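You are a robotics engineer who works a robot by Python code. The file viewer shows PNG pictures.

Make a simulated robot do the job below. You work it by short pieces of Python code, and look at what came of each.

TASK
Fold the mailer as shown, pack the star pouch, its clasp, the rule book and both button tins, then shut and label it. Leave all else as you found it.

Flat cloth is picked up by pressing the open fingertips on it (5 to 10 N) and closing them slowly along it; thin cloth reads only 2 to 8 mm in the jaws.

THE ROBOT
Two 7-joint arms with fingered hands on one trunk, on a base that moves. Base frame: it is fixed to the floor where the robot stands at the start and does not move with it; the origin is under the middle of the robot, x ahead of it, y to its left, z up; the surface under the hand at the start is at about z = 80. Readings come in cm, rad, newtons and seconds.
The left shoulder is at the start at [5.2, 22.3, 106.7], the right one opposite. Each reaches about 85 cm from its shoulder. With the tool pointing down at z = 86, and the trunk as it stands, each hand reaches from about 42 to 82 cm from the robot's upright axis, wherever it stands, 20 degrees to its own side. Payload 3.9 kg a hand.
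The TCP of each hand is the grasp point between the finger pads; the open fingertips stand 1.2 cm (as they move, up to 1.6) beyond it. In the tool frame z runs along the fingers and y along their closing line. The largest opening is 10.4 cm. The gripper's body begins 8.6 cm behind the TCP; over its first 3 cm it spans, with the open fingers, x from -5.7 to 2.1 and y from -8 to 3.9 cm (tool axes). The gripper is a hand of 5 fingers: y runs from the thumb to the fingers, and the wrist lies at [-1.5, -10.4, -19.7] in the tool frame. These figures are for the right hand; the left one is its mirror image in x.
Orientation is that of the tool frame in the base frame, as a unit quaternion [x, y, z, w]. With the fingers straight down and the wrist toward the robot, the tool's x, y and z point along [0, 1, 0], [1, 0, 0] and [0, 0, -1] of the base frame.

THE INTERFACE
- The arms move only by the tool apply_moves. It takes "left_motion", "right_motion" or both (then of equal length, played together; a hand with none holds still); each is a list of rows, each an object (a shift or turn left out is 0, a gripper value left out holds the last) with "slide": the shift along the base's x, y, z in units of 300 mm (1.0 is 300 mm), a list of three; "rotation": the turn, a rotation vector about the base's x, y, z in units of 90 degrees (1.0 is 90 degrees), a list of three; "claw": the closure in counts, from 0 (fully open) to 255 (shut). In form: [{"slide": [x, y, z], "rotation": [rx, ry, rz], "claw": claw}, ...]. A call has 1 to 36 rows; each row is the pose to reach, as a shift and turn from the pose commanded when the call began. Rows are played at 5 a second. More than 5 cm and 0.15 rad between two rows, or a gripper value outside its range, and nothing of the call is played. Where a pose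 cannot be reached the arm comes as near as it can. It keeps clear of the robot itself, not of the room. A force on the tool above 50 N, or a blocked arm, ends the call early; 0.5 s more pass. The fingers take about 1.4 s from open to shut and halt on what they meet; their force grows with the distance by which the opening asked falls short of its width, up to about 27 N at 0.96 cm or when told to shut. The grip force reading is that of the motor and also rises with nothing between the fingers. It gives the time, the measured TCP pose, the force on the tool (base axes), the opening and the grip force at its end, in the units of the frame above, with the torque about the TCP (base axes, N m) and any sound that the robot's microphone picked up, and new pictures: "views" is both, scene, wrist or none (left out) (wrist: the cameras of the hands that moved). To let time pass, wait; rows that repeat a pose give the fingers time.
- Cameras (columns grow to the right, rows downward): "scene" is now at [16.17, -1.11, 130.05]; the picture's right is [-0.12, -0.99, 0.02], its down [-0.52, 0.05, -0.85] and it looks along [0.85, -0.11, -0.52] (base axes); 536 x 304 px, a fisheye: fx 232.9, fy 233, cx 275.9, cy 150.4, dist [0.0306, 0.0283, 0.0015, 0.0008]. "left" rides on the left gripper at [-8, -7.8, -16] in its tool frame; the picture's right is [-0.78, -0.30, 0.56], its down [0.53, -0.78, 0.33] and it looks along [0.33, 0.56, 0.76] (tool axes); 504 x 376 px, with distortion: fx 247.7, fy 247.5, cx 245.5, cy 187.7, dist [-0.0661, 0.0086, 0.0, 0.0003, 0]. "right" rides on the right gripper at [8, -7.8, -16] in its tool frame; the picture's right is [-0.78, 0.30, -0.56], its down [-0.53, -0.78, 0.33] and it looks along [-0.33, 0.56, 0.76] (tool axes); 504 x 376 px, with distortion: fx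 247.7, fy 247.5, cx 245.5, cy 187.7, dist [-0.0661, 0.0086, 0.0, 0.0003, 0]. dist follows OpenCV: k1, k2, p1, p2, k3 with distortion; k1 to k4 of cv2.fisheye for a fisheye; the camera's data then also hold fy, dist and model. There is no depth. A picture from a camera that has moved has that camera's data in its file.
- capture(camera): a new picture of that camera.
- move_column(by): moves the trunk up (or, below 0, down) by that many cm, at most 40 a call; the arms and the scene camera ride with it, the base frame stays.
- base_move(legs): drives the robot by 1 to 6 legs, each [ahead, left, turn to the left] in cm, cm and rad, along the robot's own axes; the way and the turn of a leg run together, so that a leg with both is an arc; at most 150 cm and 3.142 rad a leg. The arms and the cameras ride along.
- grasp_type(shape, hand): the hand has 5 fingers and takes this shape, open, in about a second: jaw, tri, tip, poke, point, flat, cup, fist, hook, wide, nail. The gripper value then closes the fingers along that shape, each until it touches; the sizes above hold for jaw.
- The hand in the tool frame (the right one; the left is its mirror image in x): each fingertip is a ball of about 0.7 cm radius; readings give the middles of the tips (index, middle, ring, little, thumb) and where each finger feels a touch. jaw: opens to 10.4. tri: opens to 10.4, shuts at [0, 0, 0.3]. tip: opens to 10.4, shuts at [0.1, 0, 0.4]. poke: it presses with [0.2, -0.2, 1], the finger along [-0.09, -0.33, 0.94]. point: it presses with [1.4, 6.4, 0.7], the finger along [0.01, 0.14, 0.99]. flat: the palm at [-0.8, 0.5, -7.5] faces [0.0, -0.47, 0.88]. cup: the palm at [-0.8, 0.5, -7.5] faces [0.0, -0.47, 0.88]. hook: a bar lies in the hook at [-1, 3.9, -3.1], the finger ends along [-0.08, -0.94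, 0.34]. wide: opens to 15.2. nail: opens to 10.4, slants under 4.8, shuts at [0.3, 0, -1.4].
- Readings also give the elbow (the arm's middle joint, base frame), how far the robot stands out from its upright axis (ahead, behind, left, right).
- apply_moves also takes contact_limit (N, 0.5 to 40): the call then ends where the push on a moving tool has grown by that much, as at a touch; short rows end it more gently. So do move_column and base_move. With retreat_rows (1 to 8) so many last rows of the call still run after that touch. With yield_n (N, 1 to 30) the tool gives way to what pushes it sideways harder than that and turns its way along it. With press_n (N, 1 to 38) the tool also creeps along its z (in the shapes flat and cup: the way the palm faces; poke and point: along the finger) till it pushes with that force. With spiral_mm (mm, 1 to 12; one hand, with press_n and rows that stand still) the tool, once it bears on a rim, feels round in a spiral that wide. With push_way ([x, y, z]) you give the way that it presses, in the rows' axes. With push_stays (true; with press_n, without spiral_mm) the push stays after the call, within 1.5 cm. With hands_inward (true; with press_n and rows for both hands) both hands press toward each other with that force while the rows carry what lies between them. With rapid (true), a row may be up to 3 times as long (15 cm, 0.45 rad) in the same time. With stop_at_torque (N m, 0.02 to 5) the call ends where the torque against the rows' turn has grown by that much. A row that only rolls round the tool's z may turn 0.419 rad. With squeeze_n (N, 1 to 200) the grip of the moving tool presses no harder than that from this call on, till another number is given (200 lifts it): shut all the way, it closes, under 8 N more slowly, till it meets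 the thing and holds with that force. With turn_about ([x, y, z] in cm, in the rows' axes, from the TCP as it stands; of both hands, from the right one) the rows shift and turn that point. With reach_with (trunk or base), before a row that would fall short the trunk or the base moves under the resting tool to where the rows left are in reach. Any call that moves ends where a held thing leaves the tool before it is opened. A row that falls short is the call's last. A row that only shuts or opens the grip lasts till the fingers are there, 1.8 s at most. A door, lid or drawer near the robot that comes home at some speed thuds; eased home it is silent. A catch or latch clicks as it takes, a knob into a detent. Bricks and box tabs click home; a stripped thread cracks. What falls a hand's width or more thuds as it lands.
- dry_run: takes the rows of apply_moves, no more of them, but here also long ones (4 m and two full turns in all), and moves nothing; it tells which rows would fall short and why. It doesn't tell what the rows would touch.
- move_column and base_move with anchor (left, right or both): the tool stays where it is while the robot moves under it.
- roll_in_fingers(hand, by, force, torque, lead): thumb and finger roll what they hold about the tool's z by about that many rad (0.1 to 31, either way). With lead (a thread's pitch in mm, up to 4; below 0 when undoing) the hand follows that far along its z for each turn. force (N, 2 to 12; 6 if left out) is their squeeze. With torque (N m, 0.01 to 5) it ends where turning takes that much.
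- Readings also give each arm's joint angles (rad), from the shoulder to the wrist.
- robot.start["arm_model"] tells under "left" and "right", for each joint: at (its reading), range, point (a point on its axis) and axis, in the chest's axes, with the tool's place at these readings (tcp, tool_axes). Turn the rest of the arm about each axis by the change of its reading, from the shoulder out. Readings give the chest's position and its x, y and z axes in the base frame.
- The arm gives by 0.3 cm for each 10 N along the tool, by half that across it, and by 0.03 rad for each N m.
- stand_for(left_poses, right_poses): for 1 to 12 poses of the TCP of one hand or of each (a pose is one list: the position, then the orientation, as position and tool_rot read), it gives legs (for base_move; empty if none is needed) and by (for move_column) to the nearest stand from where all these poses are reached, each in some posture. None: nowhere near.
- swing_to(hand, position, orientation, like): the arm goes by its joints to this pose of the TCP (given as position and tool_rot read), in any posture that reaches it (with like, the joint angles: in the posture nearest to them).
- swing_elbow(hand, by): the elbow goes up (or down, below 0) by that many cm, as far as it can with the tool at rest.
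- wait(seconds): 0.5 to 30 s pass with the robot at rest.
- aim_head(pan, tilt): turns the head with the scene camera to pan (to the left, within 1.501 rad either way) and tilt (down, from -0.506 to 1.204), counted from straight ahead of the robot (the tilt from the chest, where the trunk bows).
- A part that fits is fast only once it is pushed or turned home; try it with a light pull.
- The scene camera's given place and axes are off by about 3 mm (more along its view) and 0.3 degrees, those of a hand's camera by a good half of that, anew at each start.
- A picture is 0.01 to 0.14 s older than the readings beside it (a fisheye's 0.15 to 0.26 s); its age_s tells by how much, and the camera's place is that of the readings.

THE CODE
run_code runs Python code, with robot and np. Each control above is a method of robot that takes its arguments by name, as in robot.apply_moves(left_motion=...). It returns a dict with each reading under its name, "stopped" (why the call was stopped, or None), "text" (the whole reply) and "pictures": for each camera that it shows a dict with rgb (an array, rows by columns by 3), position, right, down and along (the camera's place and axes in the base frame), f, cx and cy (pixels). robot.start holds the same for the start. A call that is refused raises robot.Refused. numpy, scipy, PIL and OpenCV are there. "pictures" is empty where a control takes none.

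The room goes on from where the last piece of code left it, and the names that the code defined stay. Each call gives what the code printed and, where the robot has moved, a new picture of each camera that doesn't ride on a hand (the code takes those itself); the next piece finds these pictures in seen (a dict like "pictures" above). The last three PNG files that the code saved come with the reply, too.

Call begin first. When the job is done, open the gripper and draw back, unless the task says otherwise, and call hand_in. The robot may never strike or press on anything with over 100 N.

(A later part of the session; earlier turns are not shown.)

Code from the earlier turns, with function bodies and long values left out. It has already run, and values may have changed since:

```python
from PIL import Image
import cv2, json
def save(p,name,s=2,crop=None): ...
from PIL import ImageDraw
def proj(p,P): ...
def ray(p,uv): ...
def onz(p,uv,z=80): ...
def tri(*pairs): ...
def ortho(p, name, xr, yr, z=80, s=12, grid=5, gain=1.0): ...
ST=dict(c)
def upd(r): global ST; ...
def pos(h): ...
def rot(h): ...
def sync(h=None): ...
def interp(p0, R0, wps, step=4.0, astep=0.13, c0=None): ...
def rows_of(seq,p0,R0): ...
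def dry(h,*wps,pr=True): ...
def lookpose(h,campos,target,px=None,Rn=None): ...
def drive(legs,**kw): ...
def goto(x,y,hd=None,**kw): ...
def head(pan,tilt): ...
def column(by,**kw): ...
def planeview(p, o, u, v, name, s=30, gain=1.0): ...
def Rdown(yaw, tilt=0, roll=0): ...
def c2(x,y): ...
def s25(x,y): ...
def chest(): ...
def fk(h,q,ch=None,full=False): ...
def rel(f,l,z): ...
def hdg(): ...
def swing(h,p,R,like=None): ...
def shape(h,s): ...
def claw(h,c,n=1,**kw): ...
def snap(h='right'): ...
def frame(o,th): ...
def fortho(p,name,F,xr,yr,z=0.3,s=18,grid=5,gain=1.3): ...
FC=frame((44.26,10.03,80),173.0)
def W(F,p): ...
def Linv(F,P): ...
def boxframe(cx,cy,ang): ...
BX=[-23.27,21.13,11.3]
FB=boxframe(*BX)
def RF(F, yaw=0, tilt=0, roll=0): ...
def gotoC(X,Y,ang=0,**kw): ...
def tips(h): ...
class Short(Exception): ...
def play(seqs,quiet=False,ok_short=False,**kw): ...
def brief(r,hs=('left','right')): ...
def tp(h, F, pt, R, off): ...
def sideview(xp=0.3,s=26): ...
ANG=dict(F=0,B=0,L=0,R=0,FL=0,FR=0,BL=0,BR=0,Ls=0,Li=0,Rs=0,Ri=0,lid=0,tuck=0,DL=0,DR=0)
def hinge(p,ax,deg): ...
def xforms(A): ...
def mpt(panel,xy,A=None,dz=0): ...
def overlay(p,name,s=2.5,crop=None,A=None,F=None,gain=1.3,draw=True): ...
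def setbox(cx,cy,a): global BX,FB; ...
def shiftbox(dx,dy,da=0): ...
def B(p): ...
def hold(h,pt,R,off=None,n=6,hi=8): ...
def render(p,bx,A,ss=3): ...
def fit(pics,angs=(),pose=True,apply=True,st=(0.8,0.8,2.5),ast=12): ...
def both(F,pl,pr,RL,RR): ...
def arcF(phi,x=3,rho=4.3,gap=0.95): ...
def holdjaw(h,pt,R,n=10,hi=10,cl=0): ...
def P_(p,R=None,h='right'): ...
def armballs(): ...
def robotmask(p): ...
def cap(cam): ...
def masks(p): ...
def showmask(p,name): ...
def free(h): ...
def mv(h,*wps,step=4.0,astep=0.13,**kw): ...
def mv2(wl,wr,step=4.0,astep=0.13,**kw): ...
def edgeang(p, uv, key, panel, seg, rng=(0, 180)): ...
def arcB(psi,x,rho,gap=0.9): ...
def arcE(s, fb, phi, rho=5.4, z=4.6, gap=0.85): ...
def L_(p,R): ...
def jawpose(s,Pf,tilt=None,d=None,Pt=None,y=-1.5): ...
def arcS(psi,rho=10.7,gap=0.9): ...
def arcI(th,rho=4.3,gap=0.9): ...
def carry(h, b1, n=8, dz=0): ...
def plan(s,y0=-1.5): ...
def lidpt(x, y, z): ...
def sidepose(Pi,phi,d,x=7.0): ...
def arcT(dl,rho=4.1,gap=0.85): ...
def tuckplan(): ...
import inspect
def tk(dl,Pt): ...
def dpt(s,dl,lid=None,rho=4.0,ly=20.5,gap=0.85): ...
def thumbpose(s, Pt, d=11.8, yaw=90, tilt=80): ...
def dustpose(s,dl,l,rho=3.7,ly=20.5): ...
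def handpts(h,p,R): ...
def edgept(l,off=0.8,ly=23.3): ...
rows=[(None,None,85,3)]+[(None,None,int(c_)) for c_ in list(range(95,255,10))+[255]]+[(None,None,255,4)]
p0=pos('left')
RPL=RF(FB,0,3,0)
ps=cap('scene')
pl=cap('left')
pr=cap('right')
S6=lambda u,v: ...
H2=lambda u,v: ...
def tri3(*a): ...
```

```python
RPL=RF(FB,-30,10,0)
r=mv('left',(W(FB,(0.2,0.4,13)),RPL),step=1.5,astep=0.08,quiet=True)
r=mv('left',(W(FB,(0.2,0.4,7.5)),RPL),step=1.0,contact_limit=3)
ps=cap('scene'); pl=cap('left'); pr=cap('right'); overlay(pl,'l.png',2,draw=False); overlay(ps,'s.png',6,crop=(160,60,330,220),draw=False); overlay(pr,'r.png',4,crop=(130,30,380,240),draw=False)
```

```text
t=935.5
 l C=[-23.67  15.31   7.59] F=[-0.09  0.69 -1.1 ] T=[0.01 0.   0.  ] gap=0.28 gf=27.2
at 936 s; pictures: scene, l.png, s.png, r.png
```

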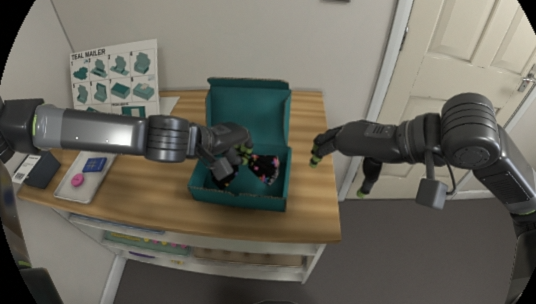

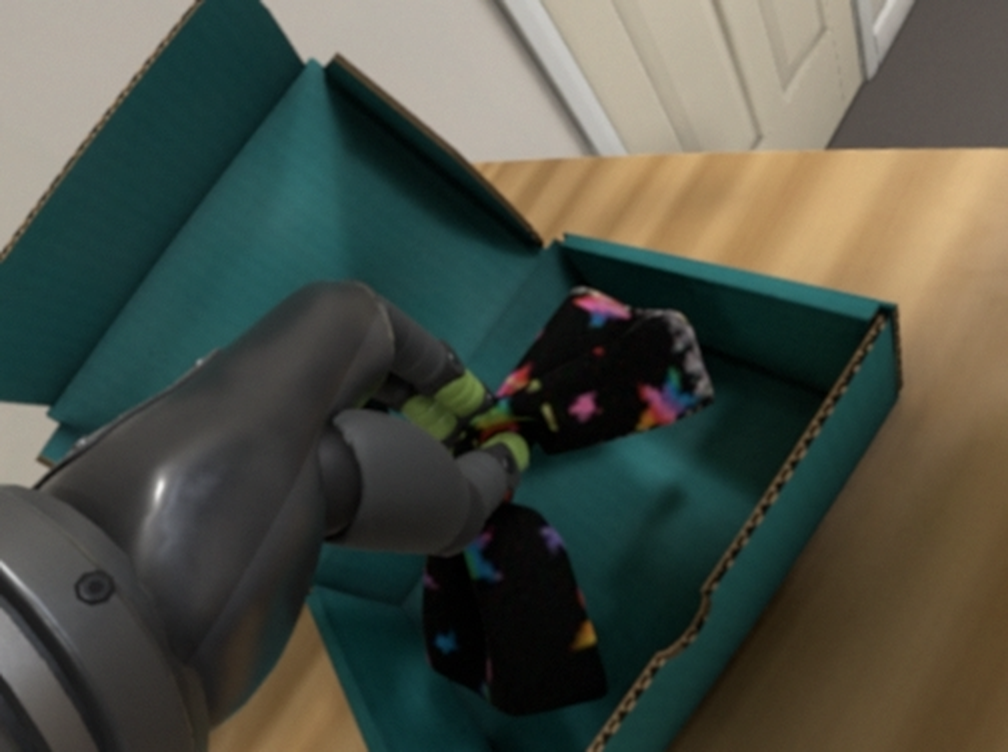

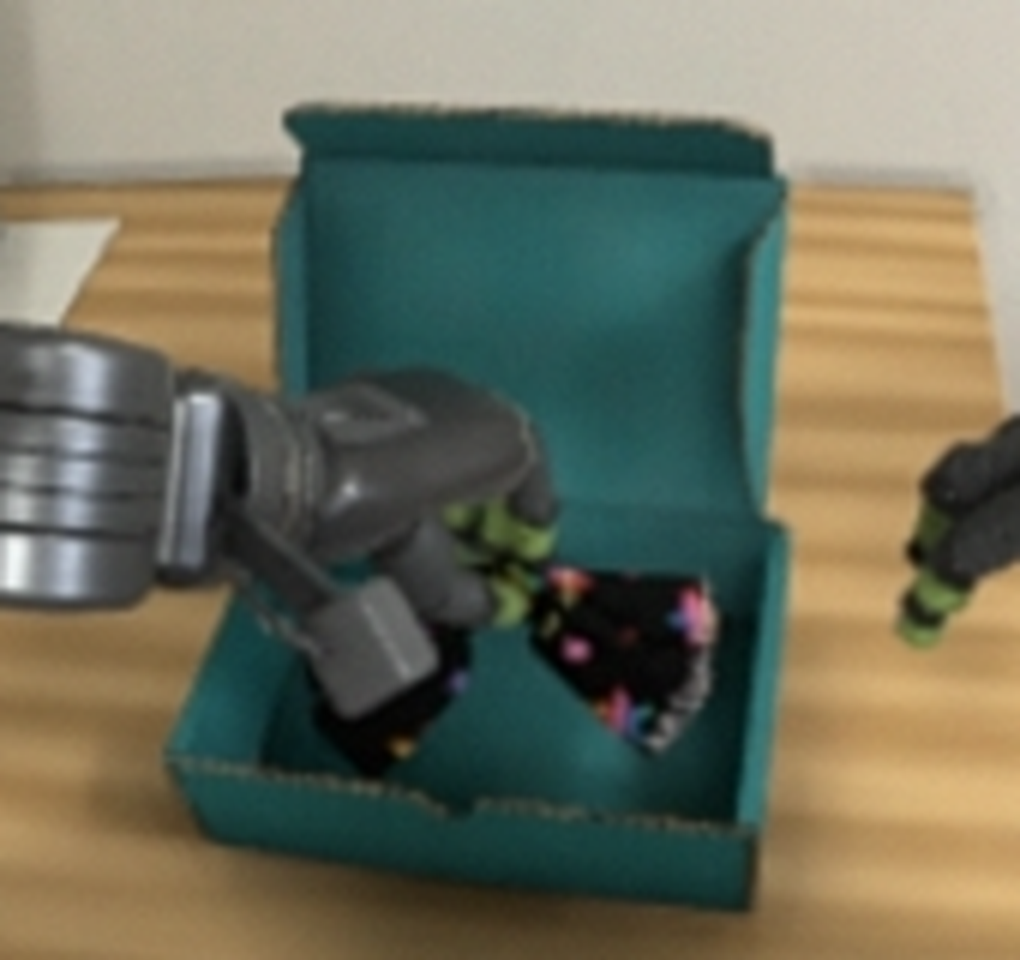

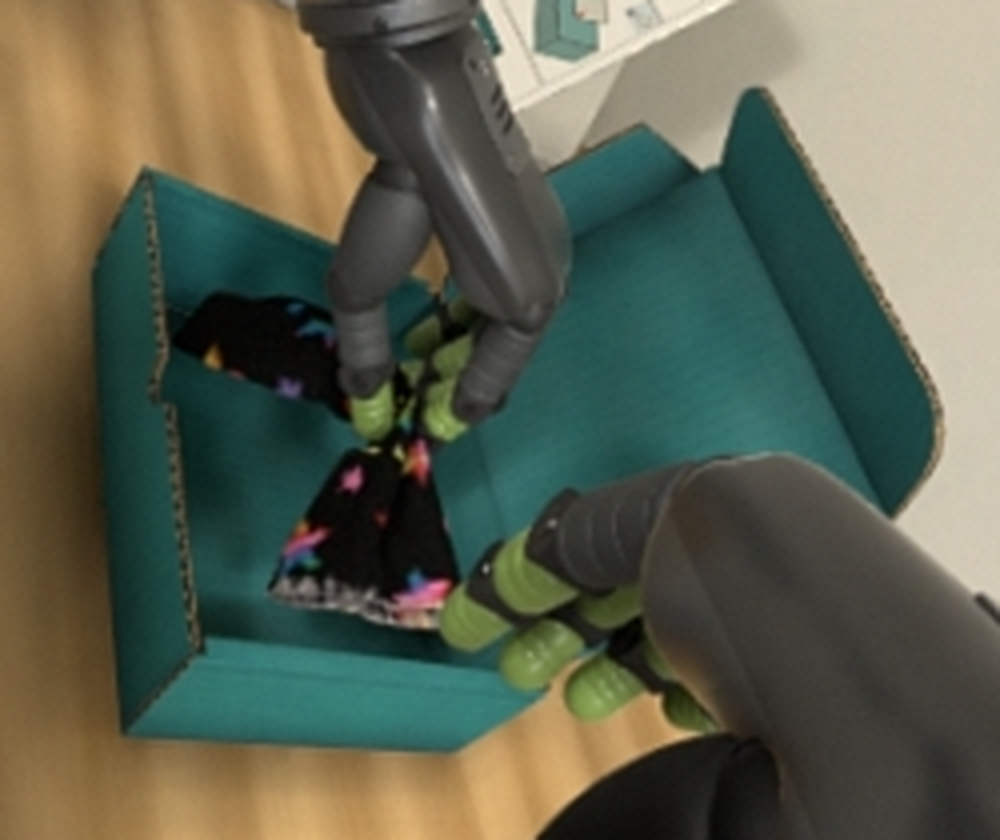

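```python
r=mv('left',(W(FB,(0.2,1.0,4.5)),RPL),(W(FB,(0.2,1.0,2.0)),RPL),step=0.6,contact_limit=3)
r=mv('left',*[(None,None,c_,2) for c_ in (230,205,180,155,130)],(W(FB,(0.0,0.6,2.4)),None,130,2))
r=mv('left',(W(FB,(0.0,0.0,5)),None),(W(FB,(-1,-1.5,12)),None),step=1.5)
p,R=lookpose('left',W(FB,(0,-5,32)),W(FB,(0,0,0)),Rn=RF(FB,-60,20,0))
r=mv('left',(p,R),quiet=True)
ps=cap('scene'); pl=cap('left'); pr=cap('right'); fit([pl,pr],['lid'],pose=True,st=(0.3,0.3,1),ast=4)
overlay(pl,'l.png',2); overlay(ps,'s.png',6,crop=(160,60,330,220),draw=False); overlay(pr,'r.png',4,crop=(130,30,380,240),draw=False)
```

```text
t=939.0
 l C=[-23.63  15.98   2.04] F=[0.25 0.43 0.4 ] T=[0.03 0.03 0.01] gap=0.28 gf=26.9
t=943.9
 l C=[-23.95  15.56   2.33] F=[-0.58 -0.17 -0.2 ] T=[-0.02 -0.03 -0.01] gap=5.07 gf=0.1
t=945.7
 l C=[-25.26  13.37  12.02] F=[ 1.18  0.25 -0.8 ] T=[0. 0. 0.] gap=5.04 gf=0.1
fit [-23.74  15.34  -4.43] {'lid': np.float64(-25.1)} cost 27242 -> 25107
at 948 s; pictures: scene, l.png, s.png, r.png
```

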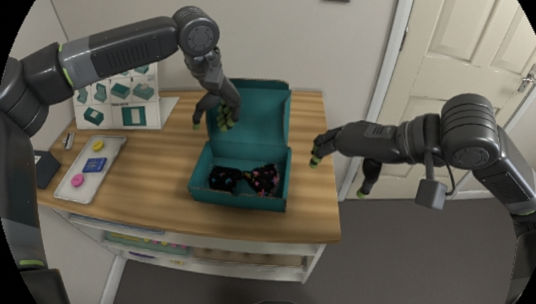

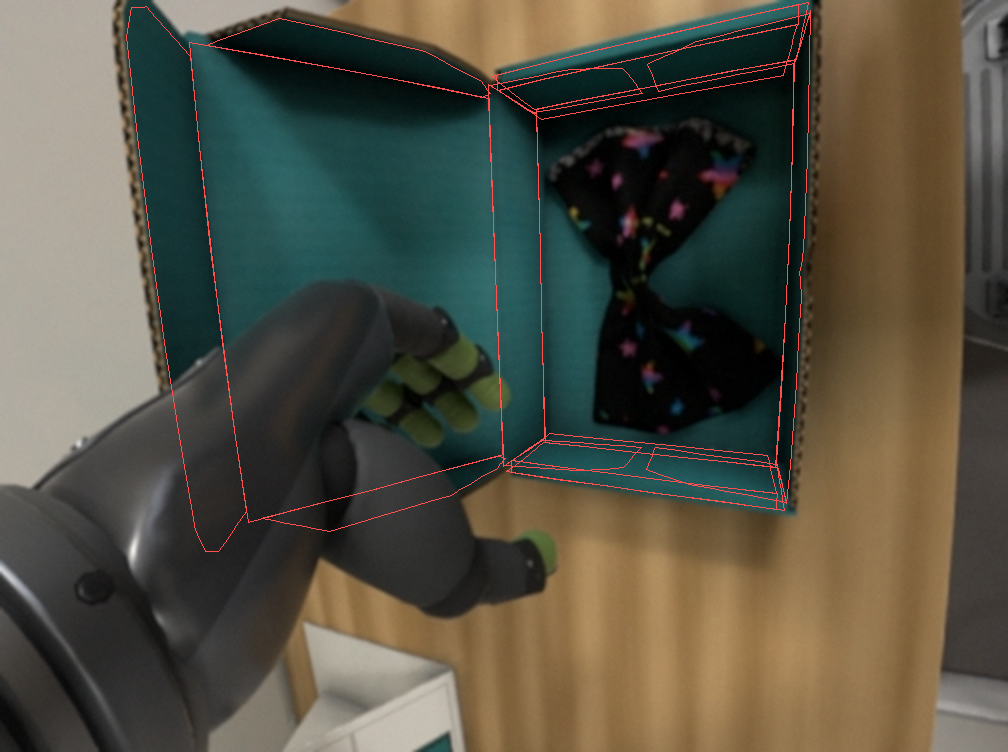

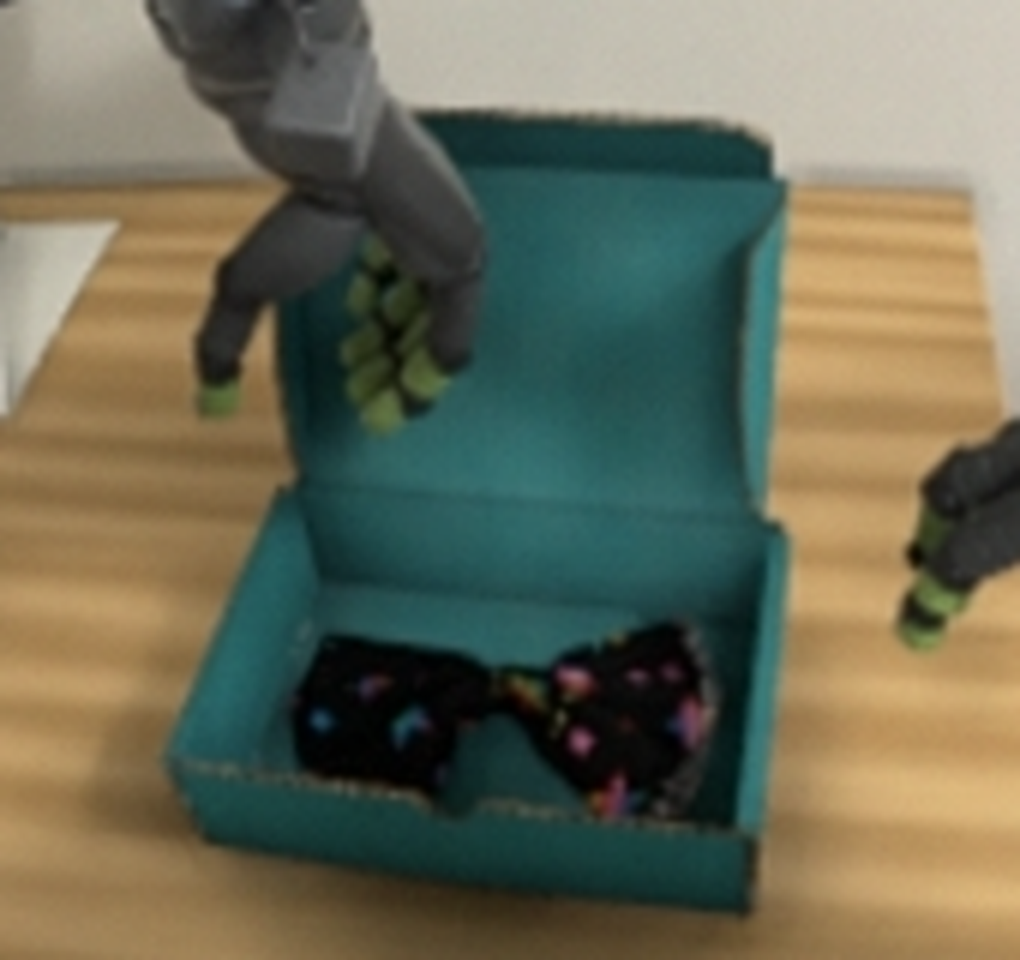

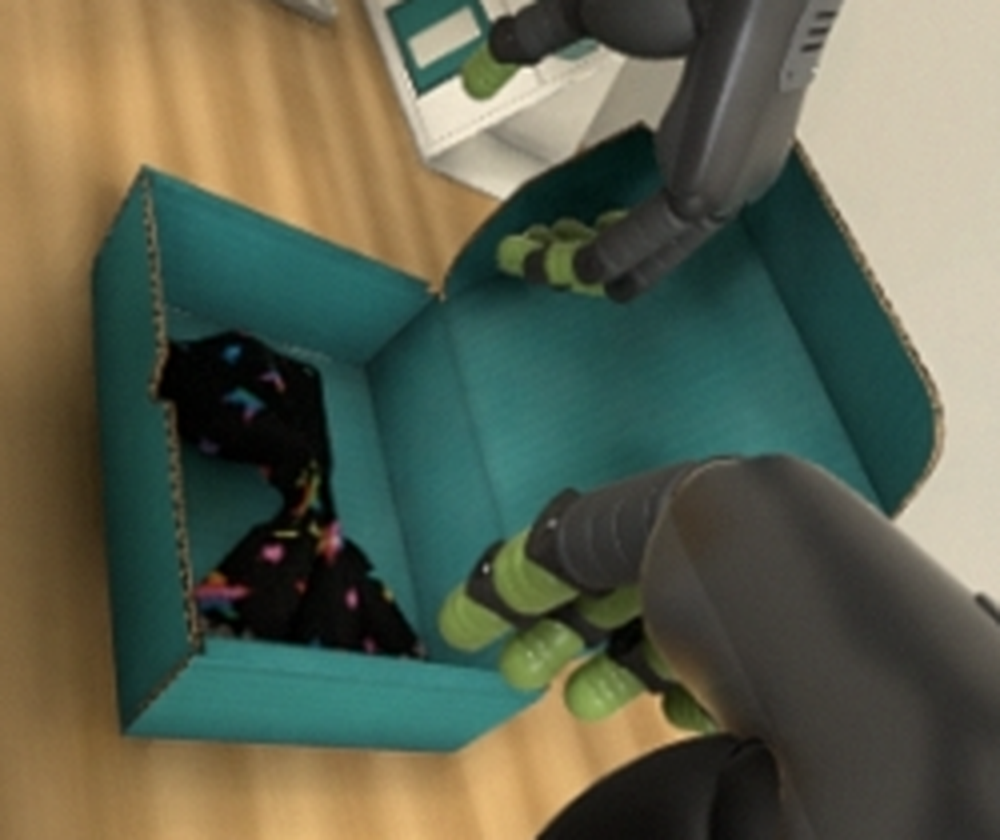

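```python
setbox(-23.98,14.89,-3.85)
fortho(pl,'o.png',FB,(-14,14),(-10,10),1.0,36,2,gain=2.2)
overlay(pl,'l.png',2,gain=1.8)
```

```text
at 948 s; pictures: o.png, l.png
```

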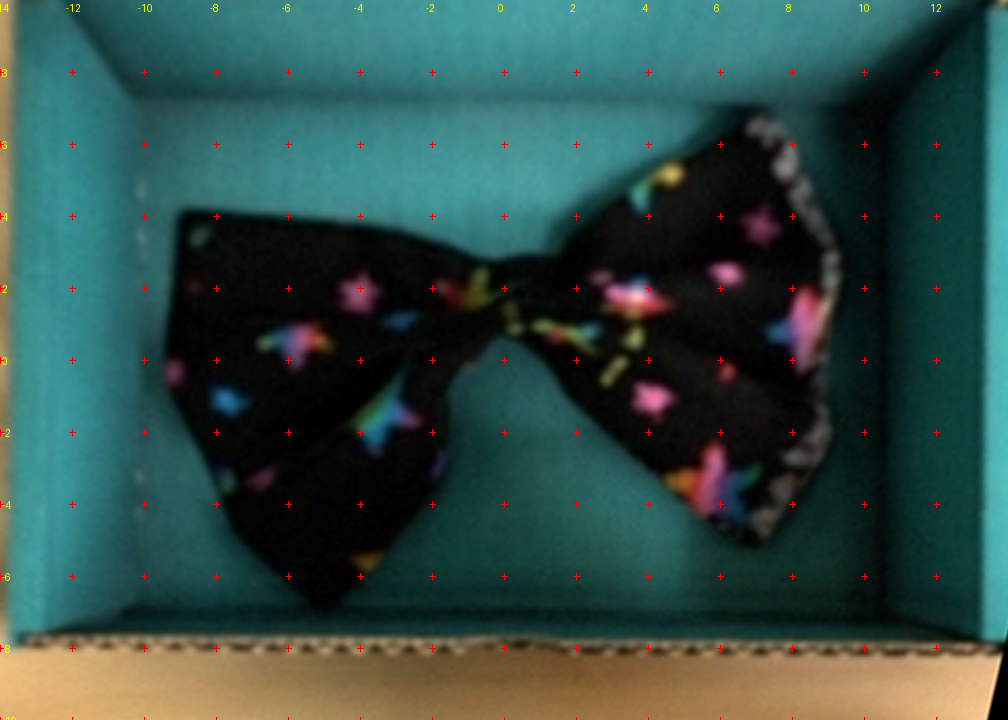

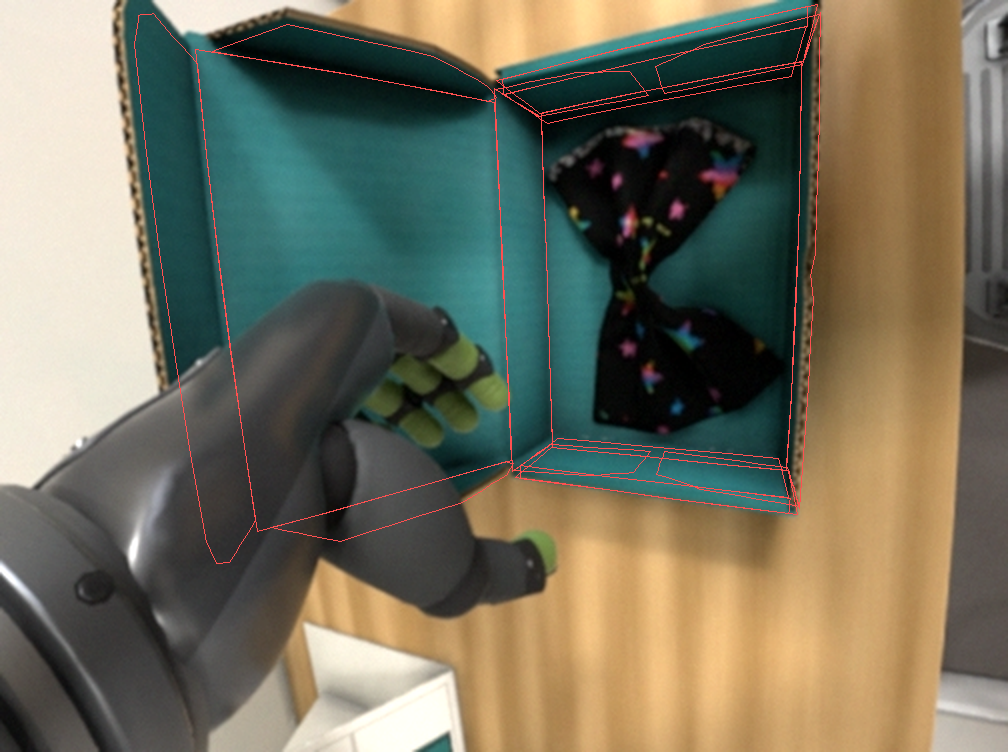

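```python
def masks(p):
    im=cv2.GaussianBlur(p['rgb'],(3,3),0.7).astype(float); r,g,b=im[...,0],im[...,1],im[...,2]
    teal=(g>r*1.35+3)&(b>r*1.25+3)&(g>22)
    lum=im.mean(-1)
    bright=(((r>g*1.1)&(g>b*1.2)&(lum>55))|((lum>135)&(b>0.75*g)))
    bg=(~teal)&(bright|~robotmask(p))
    inner=cv2.erode((render(p,BX,ANG)>0.5).astype(np.uint8),np.ones((15,15),np.uint8))>0
    return teal,bg&~inner
r=mv('left',(W(FC,(-40,8,22)),RF(FC,-10,25,0)),quiet=True)
r=mv('right',(W(FC,(12,-2,22)),RF(FC,20,25,0)),quiet=True)
print(Linv(FC,ST['left_elbow']),Linv(FC,ST['right_elbow']),ST['stands out'])
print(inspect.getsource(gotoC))
```

```text
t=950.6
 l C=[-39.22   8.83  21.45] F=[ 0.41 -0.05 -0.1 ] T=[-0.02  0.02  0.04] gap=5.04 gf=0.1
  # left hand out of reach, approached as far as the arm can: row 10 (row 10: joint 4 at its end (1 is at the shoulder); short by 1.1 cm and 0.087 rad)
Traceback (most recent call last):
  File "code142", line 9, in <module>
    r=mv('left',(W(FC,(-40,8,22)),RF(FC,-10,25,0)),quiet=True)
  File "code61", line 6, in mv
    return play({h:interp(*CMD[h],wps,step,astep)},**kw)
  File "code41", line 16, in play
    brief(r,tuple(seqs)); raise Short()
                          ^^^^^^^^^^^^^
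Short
at 951 s; pictures: scene
```

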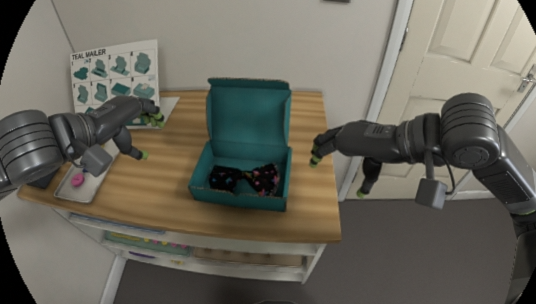

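```python
r=mv('left',(W(FC,(-41,15,22)),RF(FC,-10,15,0)),quiet=True)
r=mv('right',(W(FC,(20,13,22)),RF(FC,20,15,0)),quiet=True)
print(Linv(FC,ST['left_elbow']),Linv(FC,ST['right_elbow']),ST['stands out'])
ps=head(0.6,0.6)
```

```text
[-67.3  -19.88  34.08] [ 41.03 -25.4   28.05] [53.8, 41.4, 60.6, 61.8]
at 956 s; pictures: scene
```

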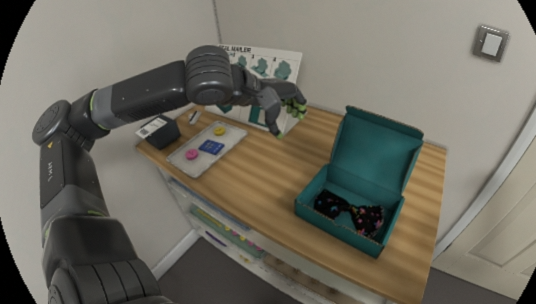

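```python
r=upd(robot.swing_elbow(hand='left',by=-28)); sync('left')
print(Linv(FC,ST['left_elbow']),ST['stands out'],ST['left_joint angles'])
ps=cap('scene'); save(ps,'s.png',2)
```

```text
[-67.05 -19.1   31.18] [53.8, 41.6, 60.3, 61.7] [-1.054, 1.812, 1.545, 2.215, 1.225, -1.121, 0.82]
at 957 s; pictures: scene, s.png
```

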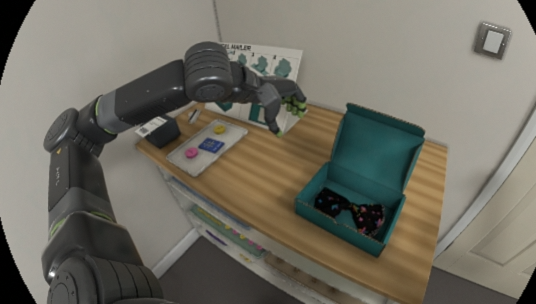

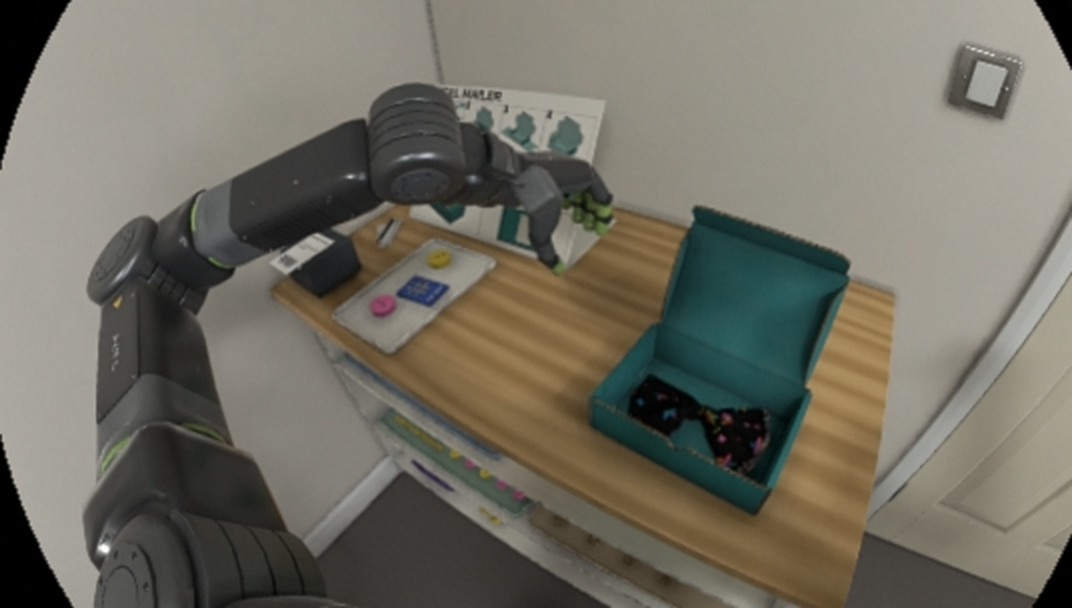

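```python
r=mv('right',(W(FC,(26,10,26)),RF(FC,20,10,0)),quiet=True)
r=mv('left',(W(FC,(-41,13,24)),RF(FC,-20,12,0)),quiet=True)
gotoC(-39.5,-32.5)
sync('left'); sync('right')
print(ST['robot x, y, heading'],Linv(FC,pos('left')),Linv(FC,pos('right')),Linv(FC,ST['left_elbow']),ST['stands out'])
ps=head(0.5,0.65); save(ps,'s.png',2)
```

```text
base [87.19, 37.11, -1.695] None
[87.19, 37.11, -1.695] [-66.6   13.82  23.98] [ 0.3  10.82 26.1 ] [-92.96 -19.89  32.14] [52.2, 41.6, 60.8, 61.3]
at 963 s; pictures: scene, s.png
```

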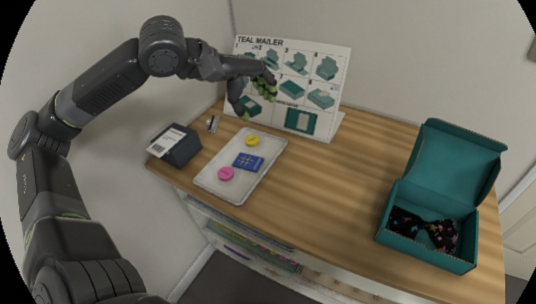

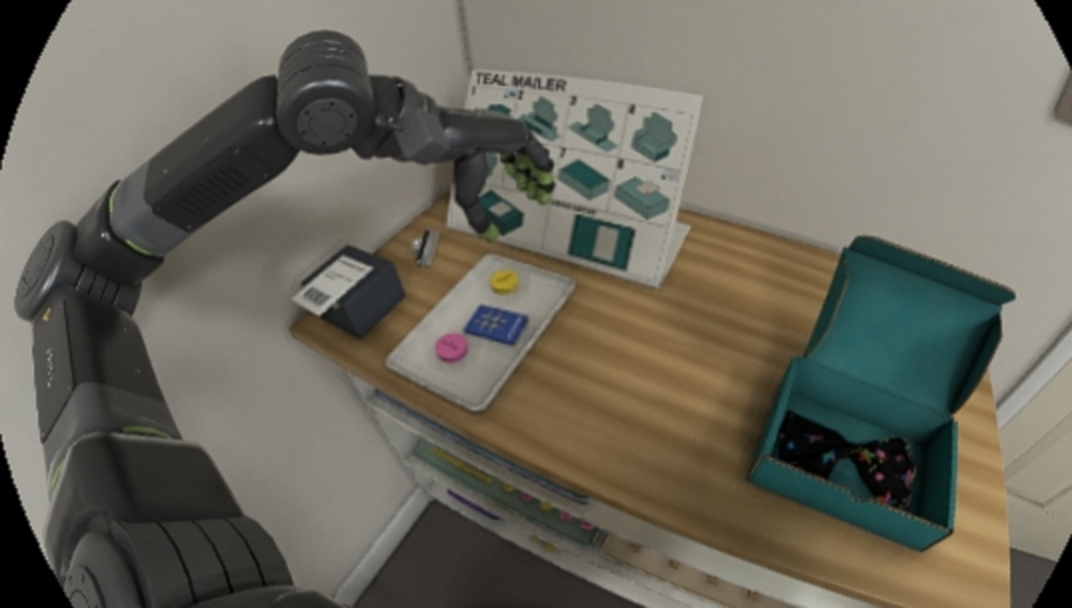

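```python
def hp(h,p,R,F=FC): return Linv(F,W(FB,handpts(h,p,R)))
Ra=RF(FC,25,15,0); pa=W(FC,(-86,18,15))
print(hp('left',pa,Ra))
dry('left',(pa,Ra))
r=mv('left',(pa,Ra,0)); print(Linv(FC,ST['left_elbow']))
pa1=cap('left'); save(pa1,'l.png',2)
u=proj(pa1,W(FC,(-96,28,1))); print(u)
```

```text
[[-87.9   23.49  16.24]
 [-90.99  22.07  16.55]
 [-92.02  20.73  18.31]
 [-83.57  12.79  13.25]
 [-93.27  19.86  20.42]
 [-85.84  23.33  20.42]
 [-91.82  16.99  24.32]
 [-84.75  20.28  24.32]
 [-86.63   5.87  24.13]
 [-79.56   9.16  24.13]
 [-80.96   3.64  31.34]
 [-73.82  10.8   28.44]]
left 3 rows: every row is in reach
left fingertips at the last pose, as now bent (base frame): [[127.7, -21.4, 95.4], [129.4, -20.9, 95.4], [131.0, -20.4, 95.8], [132.4, -19.8, 97.0], [126.3, -15.1, 93.8]]
t=965.4
 l C=[-85.68  18.07  14.85] F=[0.14 0.52 0.2 ] T=[-0.02  0.05  0.  ] gap=9.85 gf=0.1
[-94.16 -23.56  29.16]
[264.95 218.23]
at 965 s; pictures: scene, l.png
```

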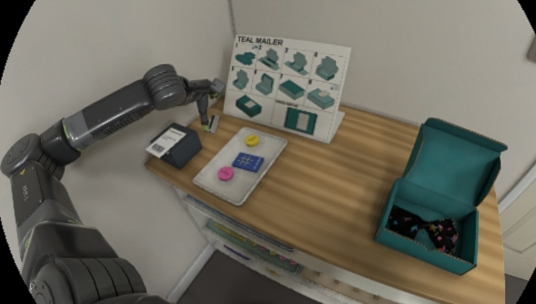

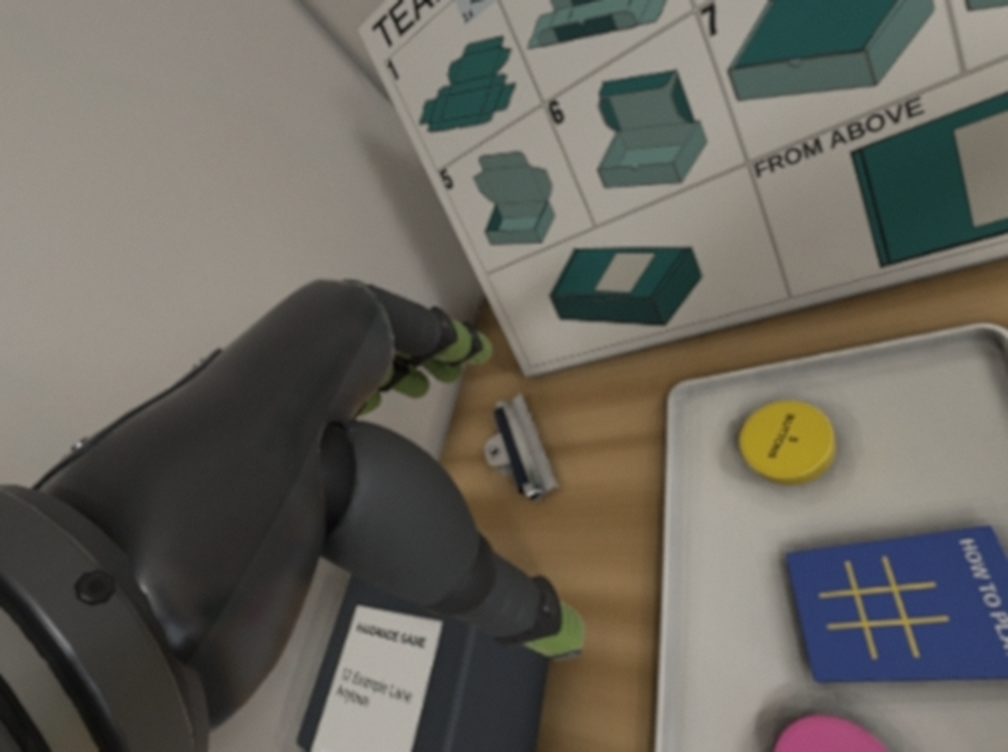

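```python
Rb=RF(FC,10,5,0); pb=W(FC,(-94,24,11.5))
print(hp('left',pb,Rb))
r=mv('left',(W(FC,(-90,21,15)),Rb),(pb,Rb),step=2,contact_limit=6); print(Linv(FC,ST['left_elbow']))
pb1=cap('left'); save(pb1,'l.png',2)
u=proj(pb1,W(FC,(-96,28,1))); print(u)
def zoom(p,name,P,w=45,s=10,gain=1.5):
    u=proj(p,P); c=(int(u[0])-w,int(u[1])-w,int(u[0])+w,int(u[1])+w)
    im=Image.fromarray(np.clip(p['rgb'].astype(float)*gain,0,255).astype(np.uint8)).crop(c).resize((2*w*s,2*w*s),Image.LANCZOS); im.save(name); print(name,'origin',c[:2],'s',s)
    return lambda x,y:(c[0]+x/s-0.5,c[1]+y/s-0.5)
Za=zoom(pa1,'za.png',W(FC,(-96,28,1))); Zb=zoom(pb1,'zb.png',W(FC,(-96,28,1)))
```

```text
[[ -94.43   29.92   11.72]
 [ -97.8    29.4    12.02]
 [ -99.19   28.68   13.89]
 [ -92.97   18.13   10.78]
 [-100.69   28.54   16.01]
 [ -92.61   29.96   16.01]
 [-100.16   26.1    20.41]
 [ -92.48   27.45   20.41]
 [ -98.05   14.17   22.36]
 [ -90.37   15.52   22.36]
 [ -93.38   11.85   30.22]
 [ -84.53   16.36   26.76]]
t=970.3
 l C=[-94.32  24.03  11.44] F=[-0.09 -0.11 -0.9 ] T=[0.01 0.02 0.02] gap=9.85 gf=0.1
[-92.33 -18.08  32.11]
[284.27 230.5 ]
za.png origin (219, 173) s 10
zb.png origin (239, 185) s 10
at 970 s; pictures: scene, l.png, za.png, zb.png
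```

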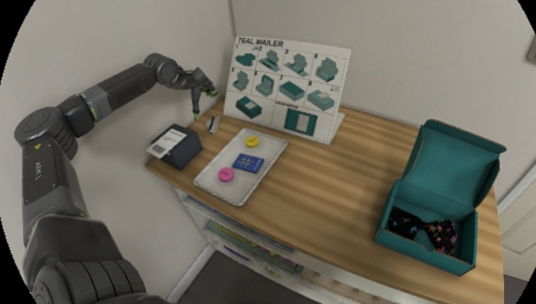

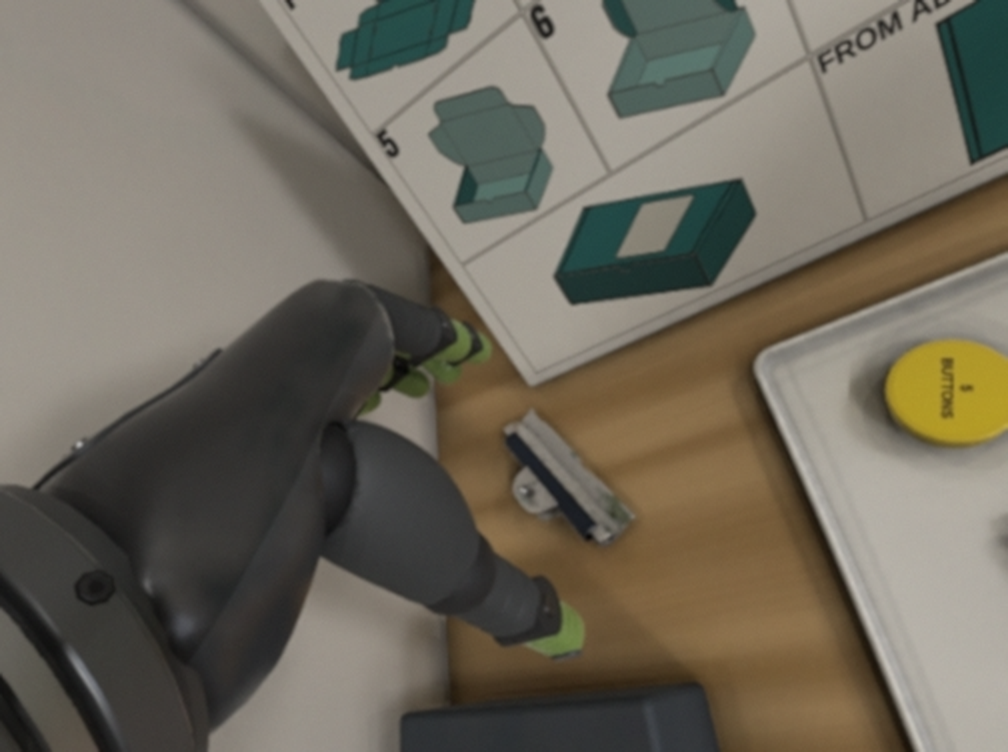

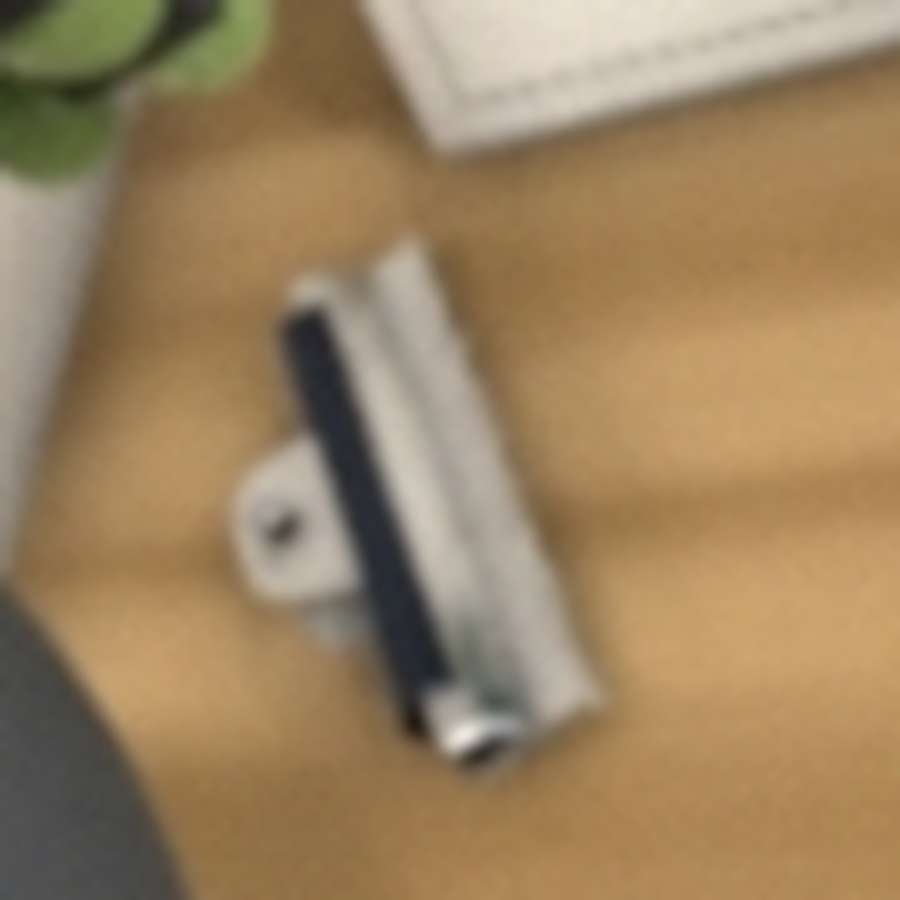

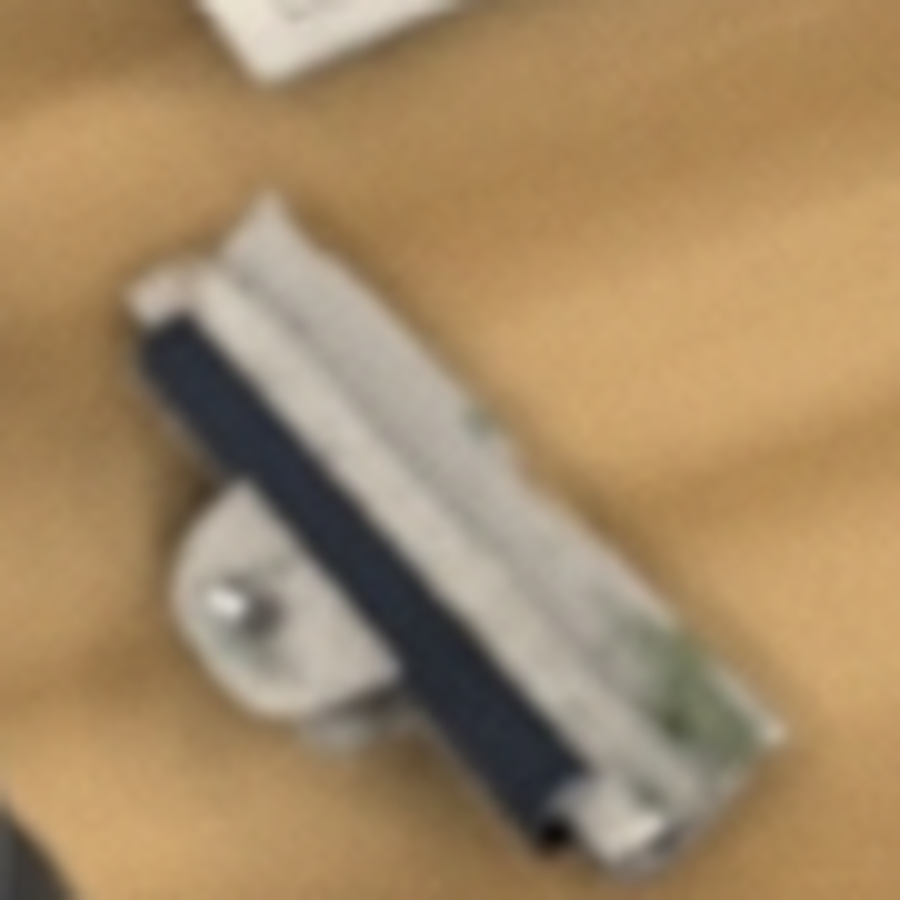

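```python
for nm,(a,b) in dict(jaw_far=((412,237),(268,190)),jaw_near=((603,705),(788,735)),blue_far=((322,305),(185,315)),blue_near=((425,690),(555,800)),hole=((283,528),(240,610)),tube_near=((470,730),(630,830)),board=((447,153),(265,82))).items():
    x,e=tri((pa1,Za(*a)),(pb1,Zb(*b))); print(nm,Linv(FC,x),e)
fortho(pb1,'o.png',FC,(-110,-84),(12,38),0.2,36,1)
fortho(pb1,'o2.png',FC,(-110,-84),(12,38),1.4,36,1)
```

```text
jaw_far [-97.82  32.4    1.18] [0.02, 0.02]
jaw_near [-93.07  23.87   0.54] [0.04, 0.04]
blue_far [-98.95  30.85   1.81] [0.05, 0.05]
blue_near [-95.25  23.61   1.91] [0.06, 0.06]
hole [-98.88  26.82   1.67] [0.01, 0.01]
tube_near [-94.7   23.19   1.41] [0.03, 0.03]
board [-97.81  34.36   0.71] [0.03, 0.03]
at 970 s; pictures: o.png, o2.png
```

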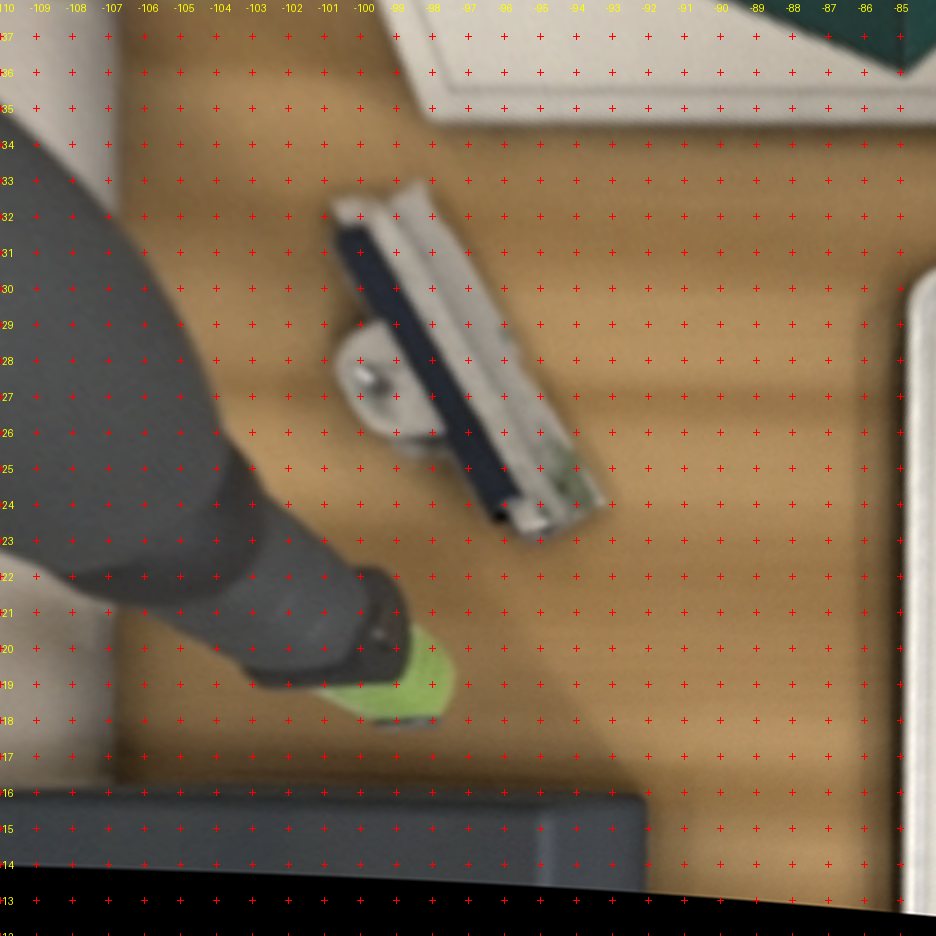

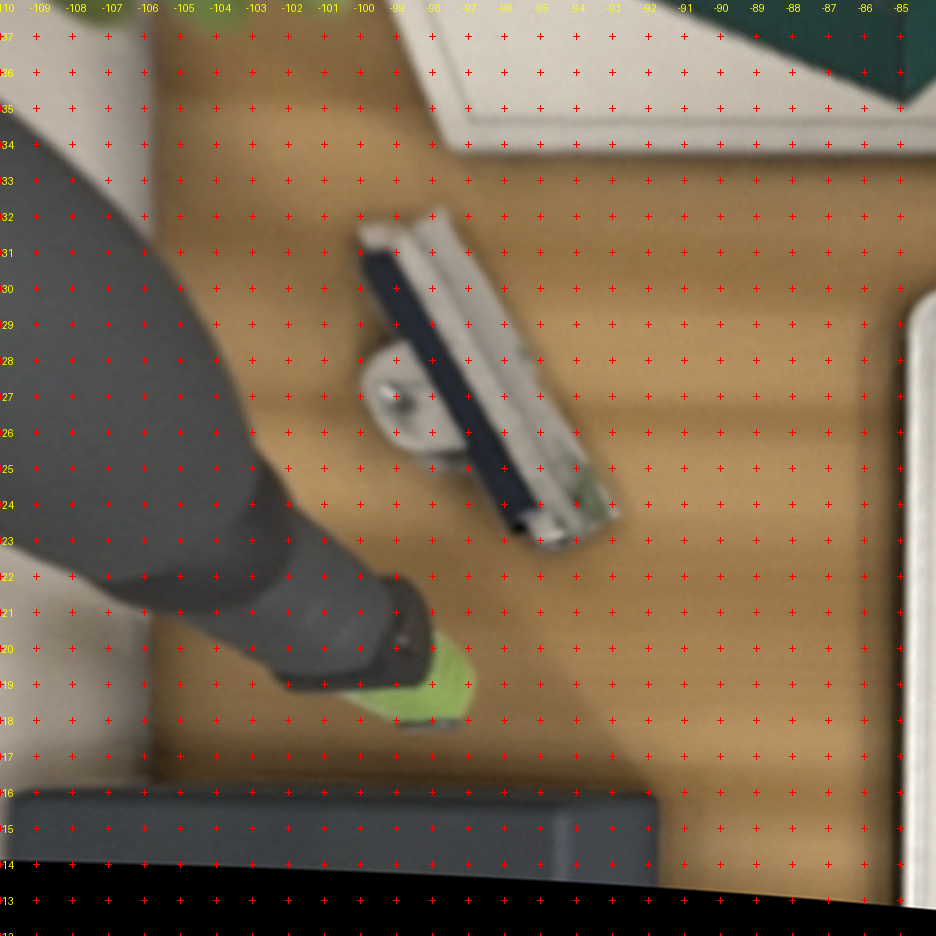

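```python
r=mv('left',(W(FC,(-93.5,23.5,13)),RF(FC,20,0,0)),step=2,quiet=True)
shape('left','wide')
def ttool(h): return rot(h).inv().apply(tips(h)-pos(h))
for c_ in (0,45,70,90):
    r=mv('left',(None,None,c_,3),quiet=True); print(c_,r['left_finger_gap'],ttool('left').round(2).tolist())
r=mv('left',(None,None,40,3),quiet=True); print(r['left_finger_gap'],ttool('left').round(2).tolist())
```

```text
left wide [[-0.58, 8.18, -1.22], [1.16, 8.19, -1.21], [2.77, 8.09, -1.48], [4.56, 7.59, -3.63], [0.08, -8.25, -1.36]] 14.93 [134.1, -24.61, 93.23] None
0 15.19 [[-0.64, 8.21, -1.45], [1.11, 8.29, -1.21], [2.65, 8.47, -1.69], [4.61, 7.77, -3.84], [-0.0, -8.44, -1.47]]
45 12.46 [[-0.61, 6.89, -0.33], [1.06, 6.97, -0.21], [2.7, 7.04, -0.56], [4.27, 6.6, -2.59], [0.05, -6.93, -0.38]]
70 11.05 [[-0.61, 6.1, 0.04], [1.11, 6.21, 0.18], [2.73, 6.3, -0.06], [4.29, 5.96, -2.15], [0.05, -6.23, -0.01]]
90 9.67 [[-0.5, 5.61, 0.38], [1.03, 5.61, 0.42], [2.71, 5.63, 0.02], [4.34, 5.51, -1.76], [0.02, -5.7, 0.35]]
12.81 [[-0.62, 7.11, -0.52], [1.11, 7.09, -0.36], [2.63, 7.16, -0.73], [4.29, 6.49, -2.57], [-0.01, -7.18, -0.61]]
at 979 s; pictures: scene
```

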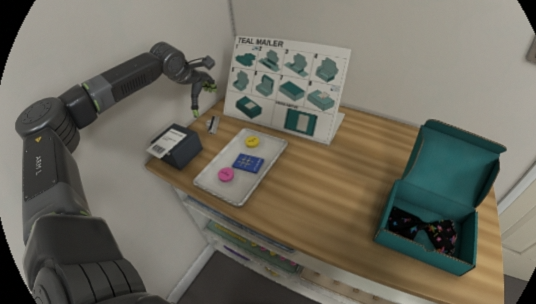

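```python
RC=RF(FC,28.8,0,0); cc=np.array([-96.9,27.45])
r=mv('left',(W(FC,(*cc,8)),RC,52),(W(FC,(*cc,4.0)),RC),step=1.0,contact_limit=3)
print(Linv(FC,tips('left')),Linv(FC,ST['left_elbow']))
pl=cap('left'); ps=cap('scene')
def marks(p,name,pts,s=2,crop=None,gain=1.3):
    im=Image.fromarray(np.clip(p['rgb'].astype(float)*gain,0,255).astype(np.uint8)); ox=oy=0
    if crop: im=im.crop(crop); ox,oy=crop[:2]
    im=im.resize((im.width*s,im.height*s),Image.LANCZOS); D=ImageDraw.Draw(im)
    for P in pts:
        u=(proj(p,P)+.5-[ox,oy])*s; D.ellipse([u[0]-3,u[1]-3,u[0]+3,u[1]+3],outline=(255,0,0))
    im.save(name)
T=tips('left'); T0=T.copy(); T0[:,2]=81.0
marks(pl,'l.png',list(T)+list(T0),s=4,crop=(150,110,400,376))
fortho(pl,'o2.png',FC,(-108,-86),(16,38),1.4,40,1)
```

```text
t=984.5
 l C=[-96.8   27.64   3.9 ] F=[-0.46 -0.36  0.2 ] T=[ 0.01 -0.02  0.02] gap=12.31 gf=0.1
[[ -99.44   33.88    4.07]
 [-101.09   33.09    3.99]
 [-102.45   32.28    4.22]
 [-103.65   31.2     6.22]
 [ -93.52   21.65    4.28]] [-88.67 -10.48  33.84]
at 985 s; pictures: scene, l.png, o2.png
```

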